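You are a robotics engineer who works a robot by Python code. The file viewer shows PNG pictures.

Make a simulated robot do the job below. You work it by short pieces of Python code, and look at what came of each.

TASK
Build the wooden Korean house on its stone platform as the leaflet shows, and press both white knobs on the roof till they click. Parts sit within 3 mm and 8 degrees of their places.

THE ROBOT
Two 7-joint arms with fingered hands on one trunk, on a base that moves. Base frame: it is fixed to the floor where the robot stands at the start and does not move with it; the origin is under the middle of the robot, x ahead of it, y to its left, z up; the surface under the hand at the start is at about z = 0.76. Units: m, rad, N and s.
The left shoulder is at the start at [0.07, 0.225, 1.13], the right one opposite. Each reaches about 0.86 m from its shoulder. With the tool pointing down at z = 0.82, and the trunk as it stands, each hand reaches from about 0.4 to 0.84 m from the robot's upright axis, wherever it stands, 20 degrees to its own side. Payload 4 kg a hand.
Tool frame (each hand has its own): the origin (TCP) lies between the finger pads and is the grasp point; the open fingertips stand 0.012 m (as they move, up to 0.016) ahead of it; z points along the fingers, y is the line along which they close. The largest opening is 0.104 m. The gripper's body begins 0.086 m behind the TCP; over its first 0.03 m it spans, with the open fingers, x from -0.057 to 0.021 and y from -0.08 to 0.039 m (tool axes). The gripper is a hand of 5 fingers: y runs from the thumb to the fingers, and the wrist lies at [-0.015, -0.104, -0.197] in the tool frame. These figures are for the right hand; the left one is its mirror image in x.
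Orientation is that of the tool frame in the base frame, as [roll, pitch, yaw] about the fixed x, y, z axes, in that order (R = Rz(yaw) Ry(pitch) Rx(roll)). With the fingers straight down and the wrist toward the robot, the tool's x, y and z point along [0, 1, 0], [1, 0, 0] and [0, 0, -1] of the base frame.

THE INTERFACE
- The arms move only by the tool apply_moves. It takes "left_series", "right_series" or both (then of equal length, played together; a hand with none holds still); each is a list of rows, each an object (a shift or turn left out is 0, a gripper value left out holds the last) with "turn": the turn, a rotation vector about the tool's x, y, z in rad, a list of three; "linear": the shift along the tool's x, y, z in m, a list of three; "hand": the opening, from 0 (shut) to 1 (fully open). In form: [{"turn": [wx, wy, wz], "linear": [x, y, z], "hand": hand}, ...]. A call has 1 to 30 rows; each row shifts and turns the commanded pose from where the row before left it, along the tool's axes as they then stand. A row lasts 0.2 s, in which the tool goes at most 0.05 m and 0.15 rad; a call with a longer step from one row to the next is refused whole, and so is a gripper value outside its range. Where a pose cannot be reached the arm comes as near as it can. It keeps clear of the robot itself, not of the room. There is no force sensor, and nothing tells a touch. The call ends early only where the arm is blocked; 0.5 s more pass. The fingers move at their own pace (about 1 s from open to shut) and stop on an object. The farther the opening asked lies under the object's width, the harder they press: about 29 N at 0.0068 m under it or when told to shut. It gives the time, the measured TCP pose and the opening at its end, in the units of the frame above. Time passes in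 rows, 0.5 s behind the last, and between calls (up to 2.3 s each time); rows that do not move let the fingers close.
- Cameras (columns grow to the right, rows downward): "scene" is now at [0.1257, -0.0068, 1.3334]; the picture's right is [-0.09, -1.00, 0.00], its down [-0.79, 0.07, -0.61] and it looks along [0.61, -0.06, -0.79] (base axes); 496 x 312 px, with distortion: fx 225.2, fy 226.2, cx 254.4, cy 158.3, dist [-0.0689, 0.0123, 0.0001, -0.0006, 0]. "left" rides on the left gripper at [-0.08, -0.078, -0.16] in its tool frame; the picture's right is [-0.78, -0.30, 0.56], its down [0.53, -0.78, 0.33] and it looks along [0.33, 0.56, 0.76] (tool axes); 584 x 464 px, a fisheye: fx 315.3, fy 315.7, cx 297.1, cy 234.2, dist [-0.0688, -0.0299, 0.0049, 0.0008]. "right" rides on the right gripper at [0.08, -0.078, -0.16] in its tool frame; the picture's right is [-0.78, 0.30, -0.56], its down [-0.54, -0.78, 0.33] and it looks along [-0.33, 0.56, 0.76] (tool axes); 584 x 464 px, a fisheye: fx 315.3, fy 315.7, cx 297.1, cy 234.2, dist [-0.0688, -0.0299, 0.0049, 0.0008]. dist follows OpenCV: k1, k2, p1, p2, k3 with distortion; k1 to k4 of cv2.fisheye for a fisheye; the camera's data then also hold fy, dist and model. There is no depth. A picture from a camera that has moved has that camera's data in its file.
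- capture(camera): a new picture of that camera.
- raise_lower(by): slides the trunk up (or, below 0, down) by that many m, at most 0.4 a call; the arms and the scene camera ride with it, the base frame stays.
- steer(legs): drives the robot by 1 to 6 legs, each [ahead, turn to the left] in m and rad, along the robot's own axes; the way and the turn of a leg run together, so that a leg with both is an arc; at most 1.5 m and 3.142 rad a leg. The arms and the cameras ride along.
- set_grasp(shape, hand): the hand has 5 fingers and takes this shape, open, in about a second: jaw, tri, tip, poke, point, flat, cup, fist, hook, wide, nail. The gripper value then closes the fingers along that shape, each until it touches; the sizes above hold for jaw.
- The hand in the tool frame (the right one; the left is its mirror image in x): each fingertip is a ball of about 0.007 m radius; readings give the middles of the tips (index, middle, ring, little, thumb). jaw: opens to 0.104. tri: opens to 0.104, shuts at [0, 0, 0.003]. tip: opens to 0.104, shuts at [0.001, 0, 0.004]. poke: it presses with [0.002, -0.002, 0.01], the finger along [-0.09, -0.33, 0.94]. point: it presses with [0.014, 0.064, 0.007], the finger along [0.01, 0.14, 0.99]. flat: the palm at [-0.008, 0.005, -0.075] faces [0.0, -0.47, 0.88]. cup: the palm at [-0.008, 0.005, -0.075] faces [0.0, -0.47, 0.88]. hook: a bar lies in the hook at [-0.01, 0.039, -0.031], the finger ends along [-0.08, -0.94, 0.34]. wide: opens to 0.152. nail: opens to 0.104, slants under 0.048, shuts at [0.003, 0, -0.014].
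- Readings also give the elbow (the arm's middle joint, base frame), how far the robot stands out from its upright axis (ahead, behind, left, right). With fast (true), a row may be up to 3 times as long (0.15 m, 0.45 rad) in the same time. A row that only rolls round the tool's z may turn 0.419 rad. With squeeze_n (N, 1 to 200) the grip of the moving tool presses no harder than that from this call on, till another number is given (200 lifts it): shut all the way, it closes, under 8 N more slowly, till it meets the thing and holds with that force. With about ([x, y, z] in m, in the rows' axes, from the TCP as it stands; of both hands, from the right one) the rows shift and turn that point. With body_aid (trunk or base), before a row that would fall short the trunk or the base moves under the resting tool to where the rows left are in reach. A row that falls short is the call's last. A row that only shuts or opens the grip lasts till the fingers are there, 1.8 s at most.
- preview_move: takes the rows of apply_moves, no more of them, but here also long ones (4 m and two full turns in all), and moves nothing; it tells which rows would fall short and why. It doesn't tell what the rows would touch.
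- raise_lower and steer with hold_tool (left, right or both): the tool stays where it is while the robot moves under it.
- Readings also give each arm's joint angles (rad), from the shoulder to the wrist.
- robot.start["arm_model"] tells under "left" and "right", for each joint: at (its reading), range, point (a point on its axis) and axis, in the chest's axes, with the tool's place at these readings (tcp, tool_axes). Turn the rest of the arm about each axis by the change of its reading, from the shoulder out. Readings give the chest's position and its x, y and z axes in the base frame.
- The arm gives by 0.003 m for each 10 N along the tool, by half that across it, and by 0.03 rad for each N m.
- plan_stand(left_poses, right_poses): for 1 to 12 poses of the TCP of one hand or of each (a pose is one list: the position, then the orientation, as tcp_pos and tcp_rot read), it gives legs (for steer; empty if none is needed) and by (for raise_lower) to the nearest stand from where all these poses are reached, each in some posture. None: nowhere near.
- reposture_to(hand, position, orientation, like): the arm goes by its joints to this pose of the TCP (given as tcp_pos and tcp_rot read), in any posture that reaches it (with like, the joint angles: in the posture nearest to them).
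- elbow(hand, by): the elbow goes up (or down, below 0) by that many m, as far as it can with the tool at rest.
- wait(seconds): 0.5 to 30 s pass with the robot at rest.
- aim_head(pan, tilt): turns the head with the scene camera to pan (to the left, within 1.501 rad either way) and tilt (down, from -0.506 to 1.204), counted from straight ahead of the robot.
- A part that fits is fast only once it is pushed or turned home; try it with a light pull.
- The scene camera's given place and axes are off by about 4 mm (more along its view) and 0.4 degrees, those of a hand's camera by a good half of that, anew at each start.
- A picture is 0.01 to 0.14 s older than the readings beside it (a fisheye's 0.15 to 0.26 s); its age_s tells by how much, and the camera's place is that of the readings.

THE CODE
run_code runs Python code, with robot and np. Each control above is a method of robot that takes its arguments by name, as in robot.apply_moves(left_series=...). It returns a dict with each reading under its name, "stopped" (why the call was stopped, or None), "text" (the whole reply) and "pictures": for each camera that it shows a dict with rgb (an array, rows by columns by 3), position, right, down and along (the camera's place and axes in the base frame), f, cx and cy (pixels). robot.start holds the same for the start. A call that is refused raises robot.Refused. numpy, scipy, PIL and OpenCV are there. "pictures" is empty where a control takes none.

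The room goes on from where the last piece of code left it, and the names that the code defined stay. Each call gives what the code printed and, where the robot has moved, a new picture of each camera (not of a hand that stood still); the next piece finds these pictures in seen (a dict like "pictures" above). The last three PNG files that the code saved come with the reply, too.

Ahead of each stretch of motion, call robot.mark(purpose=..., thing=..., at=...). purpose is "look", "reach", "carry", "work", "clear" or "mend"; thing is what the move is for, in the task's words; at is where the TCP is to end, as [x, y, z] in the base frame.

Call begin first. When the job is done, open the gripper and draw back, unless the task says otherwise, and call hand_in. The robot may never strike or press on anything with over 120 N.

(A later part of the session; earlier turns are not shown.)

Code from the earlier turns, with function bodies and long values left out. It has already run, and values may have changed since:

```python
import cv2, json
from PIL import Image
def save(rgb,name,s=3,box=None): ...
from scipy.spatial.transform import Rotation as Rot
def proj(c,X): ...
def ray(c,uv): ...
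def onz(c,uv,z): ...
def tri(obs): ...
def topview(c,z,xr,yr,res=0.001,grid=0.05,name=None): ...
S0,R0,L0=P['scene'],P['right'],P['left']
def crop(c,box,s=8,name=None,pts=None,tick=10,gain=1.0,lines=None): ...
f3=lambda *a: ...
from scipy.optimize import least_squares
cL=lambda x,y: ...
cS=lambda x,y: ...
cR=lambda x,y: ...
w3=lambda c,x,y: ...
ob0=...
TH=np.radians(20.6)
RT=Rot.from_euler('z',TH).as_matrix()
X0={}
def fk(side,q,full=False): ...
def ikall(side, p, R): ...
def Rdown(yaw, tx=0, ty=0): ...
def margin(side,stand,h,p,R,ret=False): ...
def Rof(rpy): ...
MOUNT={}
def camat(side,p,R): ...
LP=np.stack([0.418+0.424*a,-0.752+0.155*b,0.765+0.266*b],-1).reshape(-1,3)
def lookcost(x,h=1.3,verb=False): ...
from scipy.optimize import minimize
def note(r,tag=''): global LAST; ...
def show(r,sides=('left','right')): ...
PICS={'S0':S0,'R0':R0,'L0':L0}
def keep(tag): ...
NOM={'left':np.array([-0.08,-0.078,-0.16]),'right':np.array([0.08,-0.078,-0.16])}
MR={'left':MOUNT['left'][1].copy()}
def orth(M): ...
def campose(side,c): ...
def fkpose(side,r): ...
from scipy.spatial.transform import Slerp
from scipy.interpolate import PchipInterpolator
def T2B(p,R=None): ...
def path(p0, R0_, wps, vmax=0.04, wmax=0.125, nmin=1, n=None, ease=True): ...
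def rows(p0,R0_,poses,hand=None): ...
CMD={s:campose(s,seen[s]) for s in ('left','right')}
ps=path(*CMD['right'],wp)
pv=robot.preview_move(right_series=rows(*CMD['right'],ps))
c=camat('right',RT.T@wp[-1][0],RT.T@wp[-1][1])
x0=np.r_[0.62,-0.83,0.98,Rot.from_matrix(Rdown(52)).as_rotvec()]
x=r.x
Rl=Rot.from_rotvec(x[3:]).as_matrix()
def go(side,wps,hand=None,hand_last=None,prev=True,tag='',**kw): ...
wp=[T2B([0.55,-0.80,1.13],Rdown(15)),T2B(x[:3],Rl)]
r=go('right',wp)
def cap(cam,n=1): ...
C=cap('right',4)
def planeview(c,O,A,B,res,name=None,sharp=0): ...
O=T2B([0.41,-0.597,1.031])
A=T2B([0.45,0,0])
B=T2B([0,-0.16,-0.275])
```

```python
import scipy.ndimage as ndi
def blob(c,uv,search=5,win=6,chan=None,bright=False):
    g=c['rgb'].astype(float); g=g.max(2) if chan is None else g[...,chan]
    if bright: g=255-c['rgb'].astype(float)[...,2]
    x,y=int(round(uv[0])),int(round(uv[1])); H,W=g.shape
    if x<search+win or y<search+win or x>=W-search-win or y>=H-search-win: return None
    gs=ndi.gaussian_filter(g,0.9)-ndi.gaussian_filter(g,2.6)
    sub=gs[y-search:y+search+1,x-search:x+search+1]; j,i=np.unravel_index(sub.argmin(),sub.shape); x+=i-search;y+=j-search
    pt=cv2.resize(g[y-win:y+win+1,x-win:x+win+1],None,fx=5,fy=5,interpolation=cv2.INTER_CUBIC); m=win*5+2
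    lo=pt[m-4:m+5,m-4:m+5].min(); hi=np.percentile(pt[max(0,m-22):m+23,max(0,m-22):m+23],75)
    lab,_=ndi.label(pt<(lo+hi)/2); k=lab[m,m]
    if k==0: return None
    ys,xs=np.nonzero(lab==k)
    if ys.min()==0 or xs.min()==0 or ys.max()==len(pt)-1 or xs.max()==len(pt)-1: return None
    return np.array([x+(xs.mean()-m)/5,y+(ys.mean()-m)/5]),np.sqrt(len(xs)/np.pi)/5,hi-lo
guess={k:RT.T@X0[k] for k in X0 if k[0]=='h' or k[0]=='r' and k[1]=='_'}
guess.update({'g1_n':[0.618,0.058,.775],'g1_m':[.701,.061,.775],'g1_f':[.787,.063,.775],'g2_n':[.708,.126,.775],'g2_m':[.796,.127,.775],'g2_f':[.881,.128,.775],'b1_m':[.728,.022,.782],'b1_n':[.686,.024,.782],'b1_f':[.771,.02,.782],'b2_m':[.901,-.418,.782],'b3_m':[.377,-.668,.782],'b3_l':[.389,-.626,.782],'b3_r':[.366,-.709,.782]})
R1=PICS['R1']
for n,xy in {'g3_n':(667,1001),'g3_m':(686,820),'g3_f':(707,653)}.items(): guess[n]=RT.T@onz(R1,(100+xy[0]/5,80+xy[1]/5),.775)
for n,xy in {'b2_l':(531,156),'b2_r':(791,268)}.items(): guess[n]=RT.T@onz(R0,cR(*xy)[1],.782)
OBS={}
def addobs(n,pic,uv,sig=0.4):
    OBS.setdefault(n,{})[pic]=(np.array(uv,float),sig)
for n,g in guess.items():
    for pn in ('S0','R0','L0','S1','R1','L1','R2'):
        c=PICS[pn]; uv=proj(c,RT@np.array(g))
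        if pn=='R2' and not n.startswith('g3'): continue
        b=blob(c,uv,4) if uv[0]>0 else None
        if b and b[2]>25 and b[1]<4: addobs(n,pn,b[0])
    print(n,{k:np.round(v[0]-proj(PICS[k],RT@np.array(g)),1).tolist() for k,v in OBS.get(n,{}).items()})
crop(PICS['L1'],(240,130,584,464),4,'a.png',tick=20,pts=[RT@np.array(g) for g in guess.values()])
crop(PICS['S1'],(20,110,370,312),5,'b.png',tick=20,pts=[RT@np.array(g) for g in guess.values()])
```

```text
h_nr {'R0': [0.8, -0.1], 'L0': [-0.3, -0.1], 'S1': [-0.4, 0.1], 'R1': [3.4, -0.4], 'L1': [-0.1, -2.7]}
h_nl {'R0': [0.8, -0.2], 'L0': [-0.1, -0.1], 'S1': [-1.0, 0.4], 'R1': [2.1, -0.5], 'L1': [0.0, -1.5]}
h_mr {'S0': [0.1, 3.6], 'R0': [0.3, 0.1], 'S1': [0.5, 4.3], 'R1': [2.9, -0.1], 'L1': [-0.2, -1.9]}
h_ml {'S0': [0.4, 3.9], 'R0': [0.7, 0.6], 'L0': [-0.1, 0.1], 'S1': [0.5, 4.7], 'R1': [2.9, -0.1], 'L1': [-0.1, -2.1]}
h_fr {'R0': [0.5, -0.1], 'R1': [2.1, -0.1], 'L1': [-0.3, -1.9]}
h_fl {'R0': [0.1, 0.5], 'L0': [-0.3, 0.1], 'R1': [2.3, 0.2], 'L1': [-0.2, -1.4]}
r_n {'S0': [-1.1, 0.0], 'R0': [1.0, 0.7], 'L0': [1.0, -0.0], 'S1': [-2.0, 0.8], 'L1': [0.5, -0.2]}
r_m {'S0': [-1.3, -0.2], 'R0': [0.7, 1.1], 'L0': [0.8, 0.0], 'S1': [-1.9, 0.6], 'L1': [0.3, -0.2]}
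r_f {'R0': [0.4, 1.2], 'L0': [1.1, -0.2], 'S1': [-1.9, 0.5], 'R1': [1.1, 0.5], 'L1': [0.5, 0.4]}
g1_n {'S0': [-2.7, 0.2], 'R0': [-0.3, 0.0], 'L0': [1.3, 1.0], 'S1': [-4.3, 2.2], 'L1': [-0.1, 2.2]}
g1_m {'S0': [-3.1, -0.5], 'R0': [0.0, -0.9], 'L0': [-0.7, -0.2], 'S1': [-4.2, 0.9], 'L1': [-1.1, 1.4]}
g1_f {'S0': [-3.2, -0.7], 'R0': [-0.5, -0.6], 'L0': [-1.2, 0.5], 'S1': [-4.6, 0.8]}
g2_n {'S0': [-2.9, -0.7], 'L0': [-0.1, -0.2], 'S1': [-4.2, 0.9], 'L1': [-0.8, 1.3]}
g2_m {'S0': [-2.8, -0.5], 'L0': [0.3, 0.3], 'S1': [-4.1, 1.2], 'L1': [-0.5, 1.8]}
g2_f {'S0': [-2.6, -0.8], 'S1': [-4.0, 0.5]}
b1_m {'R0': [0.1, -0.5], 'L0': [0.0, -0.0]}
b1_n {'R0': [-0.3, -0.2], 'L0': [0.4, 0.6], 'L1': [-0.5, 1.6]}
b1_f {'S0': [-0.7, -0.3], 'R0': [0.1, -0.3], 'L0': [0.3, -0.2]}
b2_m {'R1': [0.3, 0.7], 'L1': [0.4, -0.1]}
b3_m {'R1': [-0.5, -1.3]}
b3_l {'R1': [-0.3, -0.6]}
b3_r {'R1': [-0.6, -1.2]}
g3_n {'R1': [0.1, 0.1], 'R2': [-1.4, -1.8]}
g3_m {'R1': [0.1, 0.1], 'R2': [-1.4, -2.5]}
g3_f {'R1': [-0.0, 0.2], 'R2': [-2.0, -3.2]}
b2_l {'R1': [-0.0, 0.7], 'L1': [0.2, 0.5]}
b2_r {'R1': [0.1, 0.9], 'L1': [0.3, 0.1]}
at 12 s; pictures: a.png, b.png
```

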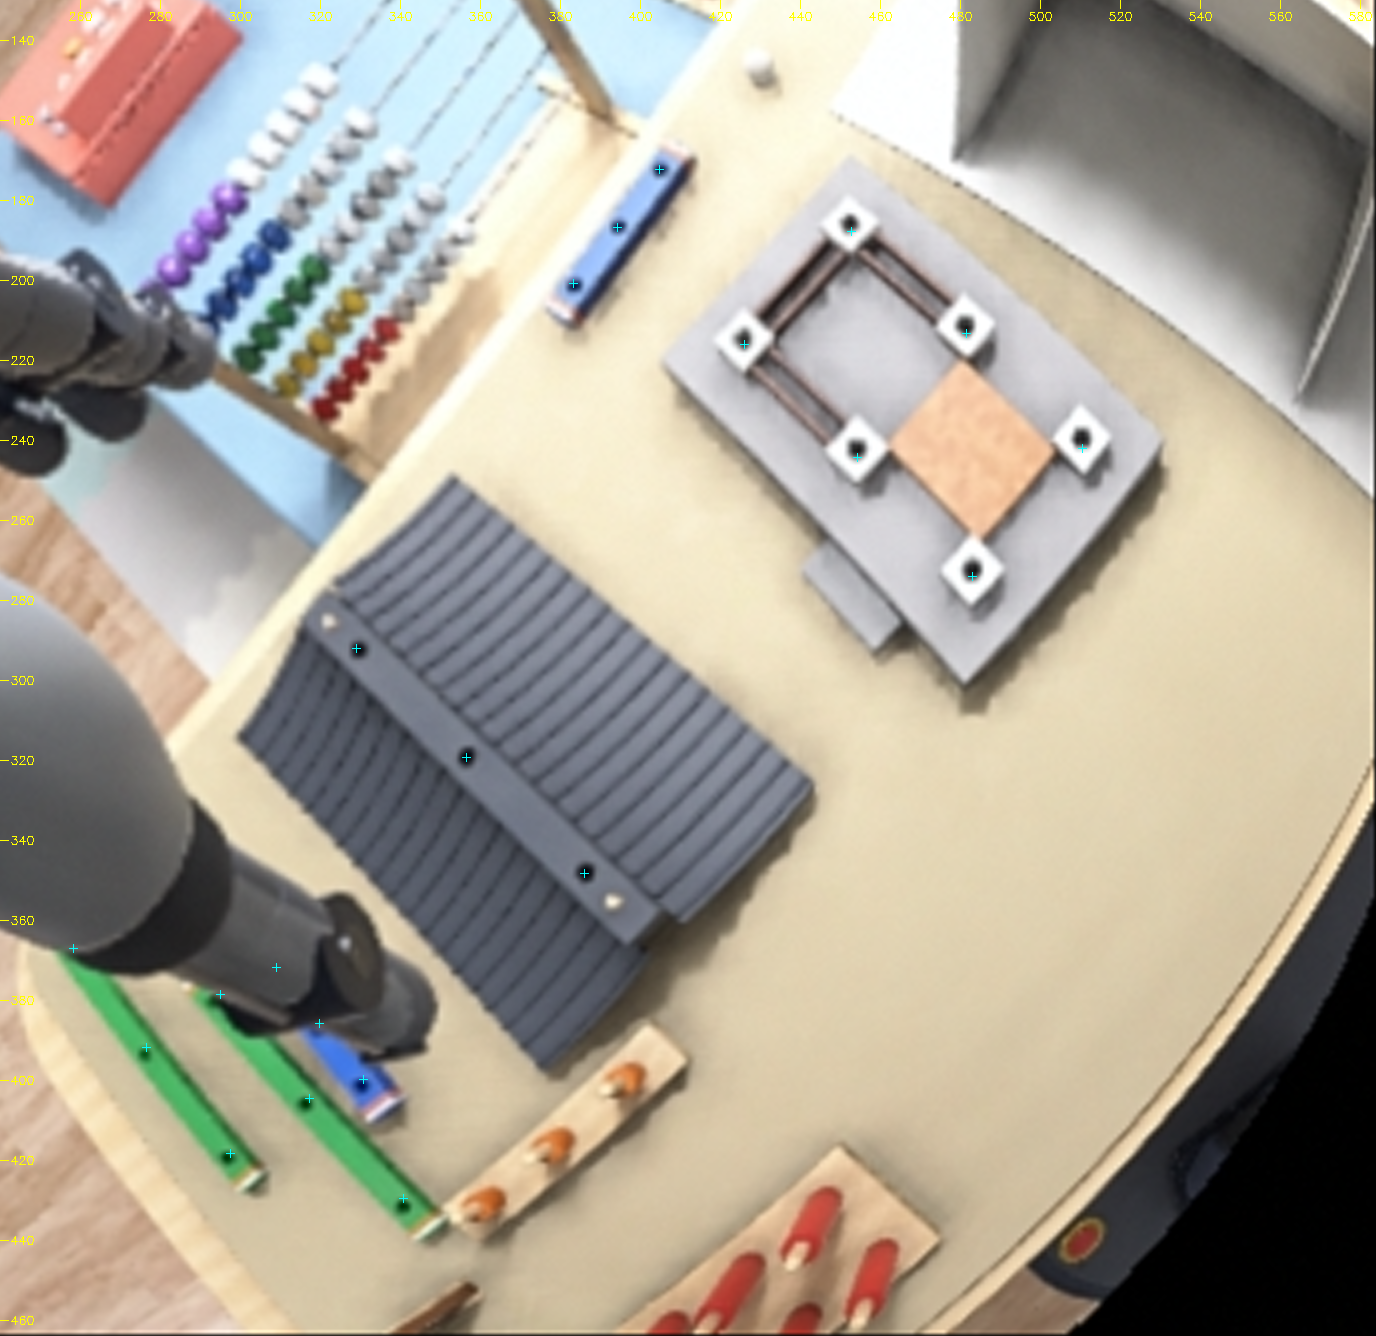

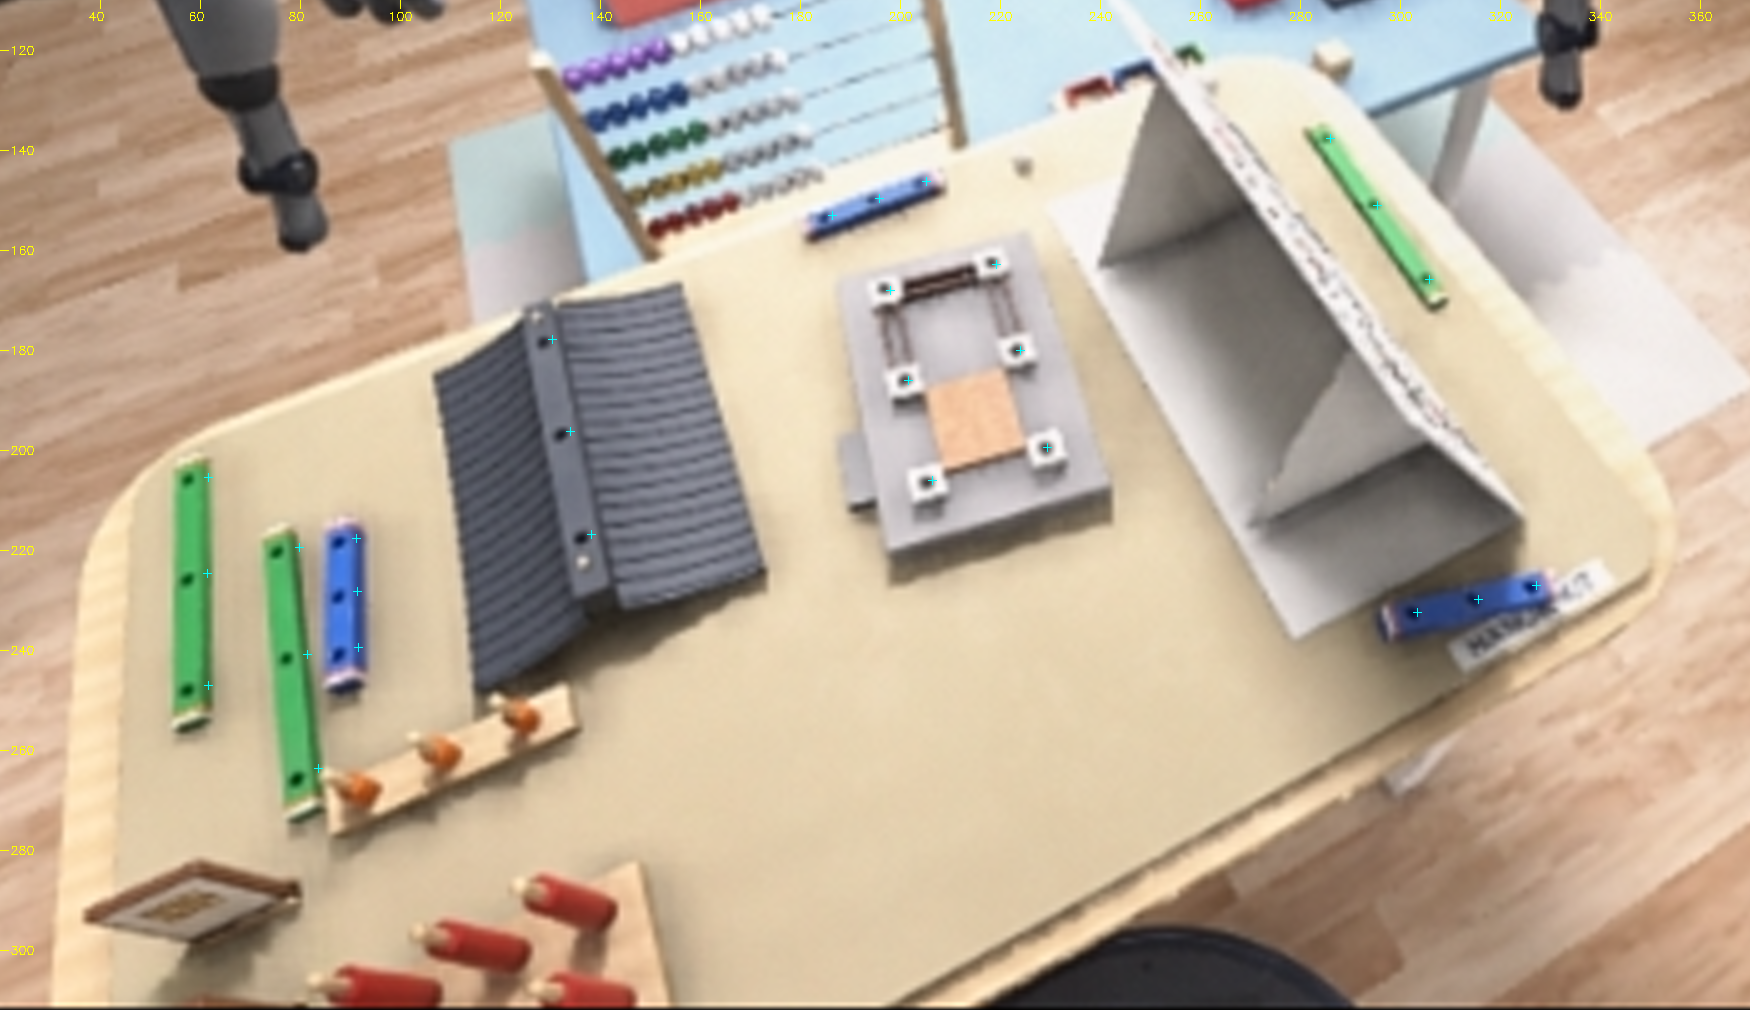

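```python
for n in ('h_mr','h_ml'):
    for pn in ('S0','S1'): OBS[n].pop(pn,None)
OBS['b1_f'].pop('S0',None)
inv={id(S0):'S0',id(R0):'R0',id(L0):'L0'}
for n,o in ob0.items():
    for c,uv in o:
        if inv[id(c)] not in OBS.get(n,{}): addobs(n,inv[id(c)],uv,0.6)
mS1=lambda x,y:np.array([20+x/5,110+y/5]); mL1=lambda x,y:np.array([240+x/4,130+y/4]); mR1=lambda x,y:np.array([100+x/5,80+y/5])
for n,xy in {'h_fl':(886,290),'h_fr':(992,264),'h_ml':(904,381),'h_mr':(1017,350),'b1_f':(338,541),'b1_m':(338,596),'b1_n':(338,654),'k_r':(497,702),'k_m':(414,737),'k_l':(329,776),'p_fr':(520,888),'p_fm':(420,935),'p_fl':(314,984),'kn1':(1023,165),'w1_l':(88,915),'w1_r':(198,864),'b3_l':(1415,612),'b3_m':(1477,599),'b3_r':(1536,585),'rp_n':(583,561),'rp_f':(536,315)}.items(): addobs(n,'S1',mS1(*xy),0.5)
for n,xy in {'k_r':(607,1090),'k_m':(535,1155),'k_l':(461,1217),'p_fr':(792,1263),'kn1':(759,66),'rp_n':(612,902),'rp_f':(328,621)}.items(): addobs(n,'L1',mL1(*xy),0.6)
addobs('kn1','R1',mR1(249,347),0.7); addobs('kn1','R0',cR(1030,435)[1],0.7); addobs('kn1','L0',f3(1297,36),0.7)
addobs('kn2','R1',mR1(608,432),0.7); addobs('kn2','R2',[170+1008/7,30+1563/7],0.7)
addobs('rp_n','L0',f3(1300,382),0.6);addobs('rp_n','R0',f3(344,344),0.6);addobs('rp_f','L0',f3(1021,270),0.6);addobs('rp_f','R0',f3(473,130),0.6)
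for n,xy in {'b3_l':(747,1140),'b3_m':(838,1127),'b3_r':(925,1113)}.items(): addobs(n,'S0',[280+(xy[0]-3.5)/8,(xy[1]-3.5)/8],0.5)
OBS['b3_l'].pop('R1',None)
CAL={k:np.zeros(9) for k in 'SLR'}; DP={}; PT={}
def adj(c,a,d=None):
    A=np.c_[c['right'],c['down'],c['along']]; o=dict(c)
    p=c['position']+A@a[:3]; A=A@Rot.from_rotvec(a[3:6]).as_matrix()
    if d is not None: p=p+d[:3]; A=Rot.from_rotvec(d[3:]).as_matrix()@A
    o['position']=p; o['right'],o['down'],o['along']=A.T; o['f']=c['f']*(1+a[6]);o['fy']=c['fy']*(1+a[6]);o['cx']=c['cx']+a[7];o['cy']=c['cy']+a[8]
    return o
def cam(pn): return adj(PICS[pn],CAL[pn[0]],DP.get(pn))
def BA(groups=(),intr=1e-3,verb=True,extra=None):
    names=[n for n in OBS if len(OBS[n])>=2]; pics=sorted({p for n in names for p in OBS[n]})
    for n in names:
        if n not in PT: PT[n]=tri([(cam(p),v[0]) for p,v in OBS[n].items()])[0]
    x0=np.r_[np.concatenate([CAL[k] for k in 'SLR']),np.concatenate([DP.get(p,np.zeros(6)) for p in pics]),np.concatenate([PT[n] for n in names])]
    npz=27+6*len(pics); ix={n:i for i,n in enumerate(names)}
    per={p:([ix[n] for n in names if p in OBS[n]],np.array([OBS[n][p][0] for n in names if p in OBS[n]]),np.array([OBS[n][p][1] for n in names if p in OBS[n]])) for p in pics}
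    sg={'S':np.r_[.003,.003,.006,[.006]*3,0.01*intr,2*intr,2*intr],'L':np.r_[.0018,.0018,.003,[.0035]*3,0.01*intr,2*intr,2*intr]};sg['R']=sg['L']
    def res(x,sep=False):
        X=x[npz:].reshape(-1,3); r=[]
        for i,p in enumerate(pics):
            k='SLR'.index(p[0]); c=adj(PICS[p],x[9*k:9*k+9],x[27+6*i:33+6*i]); I,uv,s=per[p]
            r.append(((proj(c,X[I])-uv)/s[:,None]).ravel())
        if sep: return r
        r=[np.sign(a)*np.sqrt(2*4*(np.sqrt(1+a*a/4)-1)) for a in r]
        for k,kk in enumerate('SLR'): r.append(x[9*k:9*k+9]/sg[kk])
        r.append((x[27:npz].reshape(-1,6)/np.r_[[.001]*3,[.0012]*3]).ravel())
        for g,s in groups:
            z=X[[ix[n] for n in names if any(n.startswith(a) for a in g)],2]; r.append((z-z.mean())/s)
        if extra: r.append(extra({n:X[i] for n,i in ix.items()}))
        return np.concatenate(r)
    sc=np.r_[np.tile([1e-3]*7+[1,1],3),np.full(len(x0)-27,1e-3)]
    o=least_squares(res,x0,x_scale=sc,max_nfev=25); x=o.x
    for k,kk in enumerate('SLR'): CAL[kk]=x[9*k:9*k+9]
    for i,p in enumerate(pics): DP[p]=x[27+6*i:33+6*i]
    for n,i in ix.items(): PT[n]=x[npz+3*i:npz+3*i+3]
    print('cost',o.cost,len(o.fun)-len(x))
    if verb:
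        for kk in 'SLR': print(kk,np.round(CAL[kk][:7]*1000,1),np.round(CAL[kk][7:],1))
        for p,r in zip(pics,res(x,True)):
            r=r.reshape(-1,2); print(p,np.round(DP[p]*1000,1),'rms %.2f'%np.sqrt((r**2).mean()),[(names[per[p][0][i]],np.round(r[i],1).tolist()) for i in range(len(r)) if np.abs(r[i]).max()>2.5])
GR=[(('h_',),0.0003),(('g1','g2','g3'),0.0003),(('b1','b2','b3'),0.0003),(('p_',),0.0005),(('k_',),0.0005),(('r_',),0.0003),(('w1','w2','d_'),0.001),(('kn',),0.001),(('rack',),0.001),(('rp_',),0.0005)]
BA(GR)
for n in PT: print(n,np.round(RT.T@PT[n],4))
BA(GR,1.0)
```

```text
cost 32.44210997535541 266
S [ 0.4 -0.4  7.3  0.5  4.7 -1.8 -0. ] [-0. -0.]
L [-0.   0.5  1.6  2.   1.7  1.9  0. ] [-0.  0.]
R [ 1.2  1.6 -2.8  0.5  0.2  0.4 -0. ] [-0.  0.]
L0 [ 0.1  0.4  0.3  0.1 -0.6  0.2] rms 0.31 []
L1 [-0.2 -0.2 -0.5 -0.2  0.6 -0.6] rms 0.44 []
R0 [-0.7 -0.2 -0.1  0.3 -0.1 -0.9] rms 0.37 []
R1 [0.2 0.2 0.1 0.  0.1 1.2] rms 0.36 []
R2 [ 0.4 -0.   0.2  0.  -0.3 -0.4] rms 0.28 []
S0 [-0.2 -0.3  0.4 -0.5 -0.   0.2] rms 0.41 []
S1 [ 0.3  0.2 -0.5  0.3  0.  -0.2] rms 0.47 []
h_nr [ 0.6018 -0.4556  0.8076]
h_nl [ 0.6148 -0.3716  0.8076]
h_mr [ 0.6861 -0.4687  0.8076]
h_ml [ 0.6992 -0.3847  0.8076]
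h_fr [ 0.77   -0.4818  0.8076]
h_fl [ 0.7836 -0.3978  0.8076]
r_n [ 0.6694 -0.1522  0.8256]
r_m [ 0.755  -0.1523  0.8256]
r_f [ 0.8404 -0.1526  0.8256]
g1_n [0.614  0.0577 0.7794]
g1_m [0.6996 0.0611 0.7794]
g1_f [0.7848 0.0644 0.7794]
g2_n [0.7062 0.1246 0.7794]
g2_m [0.7917 0.1256 0.7794]
g2_f [0.8776 0.1267 0.7794]
b1_m [0.7259 0.0219 0.7854]
b1_n [0.6832 0.0243 0.7853]
b1_f [0.7684 0.0193 0.7854]
b2_m [ 0.8964 -0.4188  0.7853]
b3_m [ 0.3782 -0.6671  0.7854]
b3_l [ 0.3905 -0.6267  0.7853]
b3_r [ 0.3672 -0.708   0.7854]
g3_n [ 0.6146 -0.796   0.7794]
g3_m [ 0.6996 -0.8002  0.7794]
g3_f [ 0.7847 -0.8043  0.7794]
b2_l [ 0.8968 -0.3761  0.7853]
b2_r [ 0.8962 -0.4614  0.7853]
p_fr [ 0.4539 -0.1066  0.8851]
p_fm [ 0.4539 -0.0567  0.8852]
p_fl [ 0.4537 -0.0059  0.8853]
p_nr [ 0.4039 -0.1066  0.8852]
p_nm [ 0.4039 -0.0566  0.8852]
p_nl [ 0.4036 -0.0065  0.8852]
k_r [ 0.5848 -0.0859  0.826 ]
k_m [ 0.5845 -0.0363  0.8258]
k_l [0.5841 0.0137 0.8258]
rack_nl [0.3842 0.0187 0.7794]
rack_fl [0.4729 0.0191 0.7794]
rack_nr [ 0.3831 -0.1311  0.7793]
w1_l [0.549  0.1231 0.8571]
w1_r [0.5497 0.0662 0.8574]
d_l [0.4785 0.124  0.8573]
d_r [0.4792 0.0648 0.8572]
w2_l [0.4082 0.1233 0.8573]
w2_r [0.4083 0.0623 0.8575]
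kn1 [ 0.8858 -0.553   0.7752]
rp_n [ 0.6482 -0.152   0.8304]
rp_f [ 0.8619 -0.1526  0.8304]
kn2 [ 0.8951 -0.7419  0.7755]
cost 31.69315973529558 266
S [ 0.3 -0.8  6.8  2.7  4.2 -1.6  0.3] [-0.2 -0.6]
L [-0.2  0.5  1.   1.   0.7  2.1  0.9] [-0.5  0.4]
R [ 0.8  1.5 -2.4 -0.3 -0.8  0.  -1.5] [-0.6  0.1]
L0 [ 0.2  0.4  0.3  0.2 -0.7  0.3] rms 0.31 []
L1 [-0.3 -0.3 -0.4 -0.1  0.7 -0.6] rms 0.44 []
R0 [-0.6 -0.3 -0.1  0.2 -0.  -0.9] rms 0.36 []
R1 [0.2 0.2 0.1 0.  0.1 1.3] rms 0.36 []
R2 [ 0.3 -0.1  0.2 -0.  -0.2 -0.3] rms 0.27 []
S0 [-0.1 -0.3  0.3 -0.5 -0.1  0.2] rms 0.42 []
S1 [ 0.3  0.2 -0.4  0.4 -0.  -0.3] rms 0.46 []
at 12 s; pictures: none, as the robot has not moved
```

```python
for k in 'SLR': CAL[k][6:]=0
BA(GR,verb=False)
robot.mark(purpose='reach',thing='window wall',at=list(T2B([0.549,0.094,0.845])))
r=note(robot.set_grasp(shape='tri',hand='left')); print(r['left_fingertips'],r['left_opening'],r['time'])
HC=np.mean([PT[n] for n in PT if n.startswith('h_')],0)
da=PT['h_fr']+PT['h_fl']-PT['h_nr']-PT['h_nl']; HY=np.arctan2(da[1],da[0]); RH=Rot.from_euler('z',HY).as_matrix(); print(RT.T@HC,np.degrees(HY-TH))
def H2B(a,b,z): return np.r_[(HC+RH@np.array([a,b,0]))[:2],z]
def hview(c,z,ar=(-0.13,0.13),br=(-0.09,0.09),res=0.0003,grid=None):
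    im=planeview(c,H2B(ar[1],br[1],z),RH@np.array([0,br[0]-br[1],0]),RH@np.array([ar[0]-ar[1],0,0]),res)
    for a in (-.085,0,.085):
        for b in (-.0425,.0425): cv2.drawMarker(im,(int((br[1]-b)/res),int((ar[1]-a)/res)),(0,255,255),cv2.MARKER_CROSS,9,1)
    return im
Image.fromarray(np.hstack([hview(cam(p),0.8076,res=0.00028) for p in ('L1','R1','R0')])).save('a.png')
```

```text
cost 32.442109975437184 266
[[-0.0087, 0.0573, 0.0044], [0.01, 0.0586, 0.0043], [0.025, -0.007, -0.0517], [0.0365, -0.0087, -0.0568], [-0.0005, -0.0587, 0.0024]] 0.102 13.3
[ 0.69260839 -0.42671717  0.80763186] -8.82764796297312
at 13 s; pictures: scene, a.png
```

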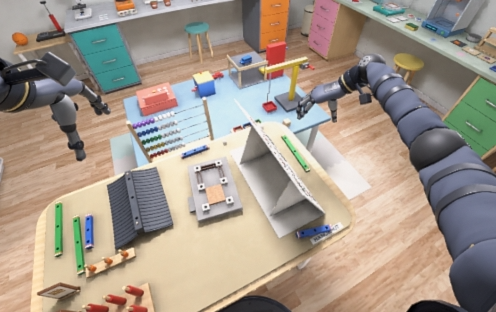

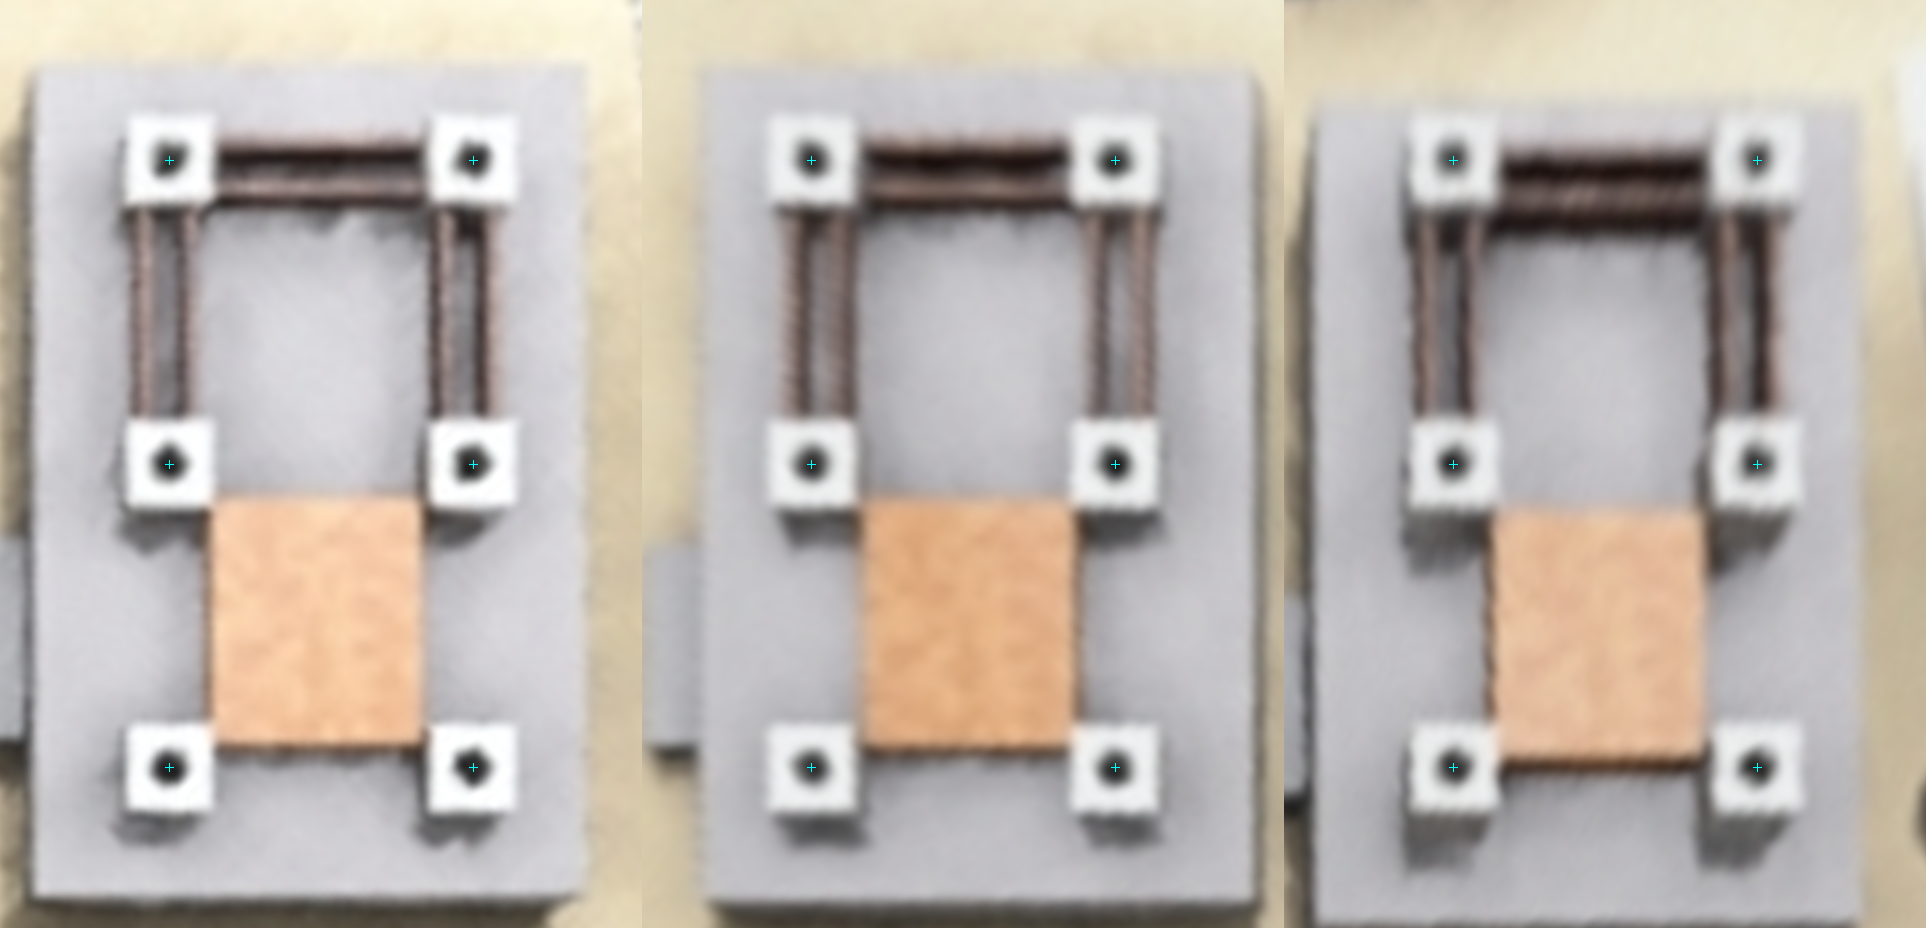

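```python
def go2(wl,wr,hl=None,hr=None,tag='',dry=False,**kw):
    opts={k:kw.pop(k) for k in ('squeeze_n','body_aid') if k in kw}
    n=max(len(path(*CMD['left'],wl,**kw)),len(path(*CMD['right'],wr,**kw)))
    pl=path(*CMD['left'],wl,n=n,**kw); pr=path(*CMD['right'],wr,n=n,**kw)
    a=rows(*CMD['left'],pl,hl); b=rows(*CMD['right'],pr,hr)
    pv=robot.preview_move(left_series=a,right_series=b)
    if dry or 'every row is in reach' not in pv['text']: print('PREVIEW',n,pv['text']); return None
    r=note(robot.apply_moves(left_series=a,right_series=b,**opts),tag)
    if r['stopped']: print(r['text']); return r
    CMD['left']=pl[-1];CMD['right']=pr[-1]; return r
def err(side,r=None):
    r=r or LAST; p,R=CMD[side]; pf,Rf=fkpose(side,r)
    print(side,'read-cmd mm',np.round(RT.T@(np.array(r[side+'_tcp_pos'])-p)*1e3,1),'fk-cmd',np.round(RT.T@(pf-p)*1e3,1),'rot mrad',np.round(RT.T@Rot.from_matrix(Rof(r[side+'_tcp_rot'])@R.T).as_rotvec()*1e3,1),'open',r[side+'_opening'])
wl=[T2B([0.57,0.05,1.02],Rdown(-5)),T2B([0.549,0.094,0.888],Rdown(0))]
wr=[T2B([0.57,-0.72,1.11],Rdown(25)),T2B([0.51,-0.50,1.09],Rdown(0)),T2B([0.41,-0.47,0.86],Rdown(-5))]
robot.mark(purpose='reach',thing='window wall',at=list(wl[-1][0]))
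r=go2(wl,wr,hl=0.33)
if r: show(r); err('left'); err('right'); print(r['left_fingertips'])
```

```text
left [0.4811, 0.2812, 0.8874] T [0.5493 0.0939 0.8874] [-3.137, 0.001, 1.927] 0.0341 q [-0.602, 0.264, 0.864, 2.005, 0.763, -1.096, -0.243] elb [0.147 0.034 1.055]
right [0.5464, -0.2988, 0.8585] T [ 0.4063 -0.4719  0.8585] [-3.139, 0.004, 1.847] 0.1039 q [0.552, 0.613, -1.557, 2.145, -0.063, -1.356, 1.318] elb [ 0.168 -0.757  1.079]
t 17.4 [0.2128, -0.2421, -0.026] [0.2151, -0.2461, 1.3212]
left read-cmd mm [ 0.3 -0.1 -0.6] fk-cmd [-0.  -0.4 -0.9] rot mrad [-1.   4.6 -3.3] open 0.0341
right read-cmd mm [-3.7 -1.9 -1.5] fk-cmd [-3.3 -2.5 -0.8] rot mrad [-3.8  2.9  3.9] open 0.1039
[[-0.0095, 0.0239, 0.005], [0.0094, 0.0238, 0.0037], [0.0258, -0.007, -0.0546], [0.037, -0.0071, -0.0619], [0.0001, -0.0251, 0.0028]]
at 17 s; pictures: scene, right, left
```

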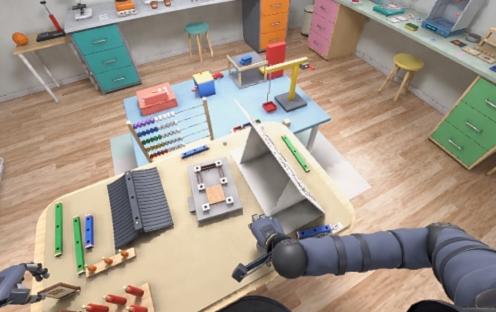

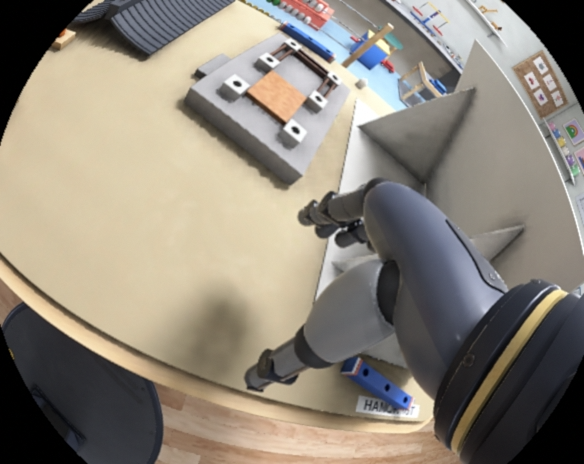

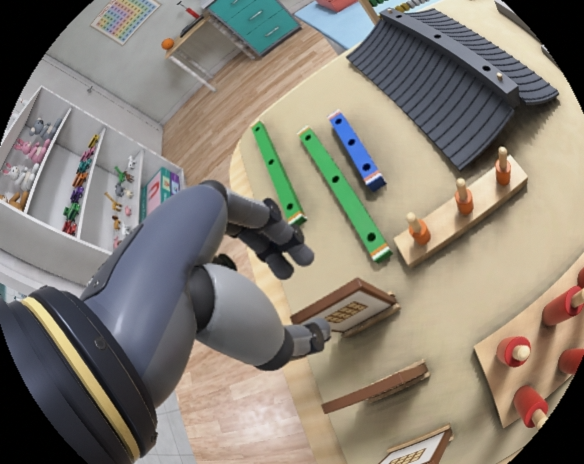

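```python
keep('3'); PICS['L3']=cap('left',3); PICS['R3']=cap('right',3)
def autoobs(pn,names,search=4,verb=True,maxd=4):
    c=cam(pn); out={}
    for n in names:
        uv=proj(c,PT[n])
        if uv[0]<0: continue
        d=np.linalg.norm(PT[n]-c['position']); w=int(max(6,0.0045/d*c['f']*1.6+2))
        b=blob(c,uv,search,w)
        if b and b[2]>20 and np.linalg.norm(b[0]-uv)<maxd: addobs(n,pn,b[0],0.4); out[n]=np.round(b[0]-uv,1).tolist()
    if verb: print(pn,out)
holes=lambda *p:[n for n in PT if any(n.startswith(a) for a in p)]
autoobs('L3',holes('g1','g2','b1','r_')); autoobs('R3',holes('h_','b3'))
crop(cam('L3'),(260,200,480,464),6,'a.png',pts=[PT[n] for n in holes('w1','w2','d_','k_')])
crop(cam('R3'),(180,10,380,190),7,'b.png',pts=[PT[n] for n in holes('h_','b2','kn')])
crop(cam('L3'),(390,130,584,440),5,'c.png',pts=[PT[n] for n in holes('p_','k_','rack')])
```

```text
L3 {'r_n': [0.2, 1.2], 'r_m': [0.3, 0.8], 'r_f': [0.1, 0.5], 'g1_n': [-0.3, 1.3], 'g1_m': [-0.3, 1.4], 'g1_f': [-0.5, 1.1], 'g2_n': [-0.4, 1.0], 'g2_m': [-0.4, 0.9], 'g2_f': [-0.2, 0.8], 'b1_m': [-0.3, 1.2], 'b1_n': [-0.2, 1.2], 'b1_f': [-0.4, 1.0]}
R3 {'h_nr': [-0.5, 1.9], 'h_nl': [-0.6, 1.9], 'h_mr': [-0.5, 1.4], 'h_ml': [-0.4, 1.4], 'h_fr': [-0.3, 1.1], 'h_fl': [-0.5, 1.1], 'b3_m': [-0.7, 1.5], 'b3_l': [-1.2, 2.4], 'b3_r': [-0.6, 1.4]}
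at 17 s; pictures: a.png, b.png, c.png
```

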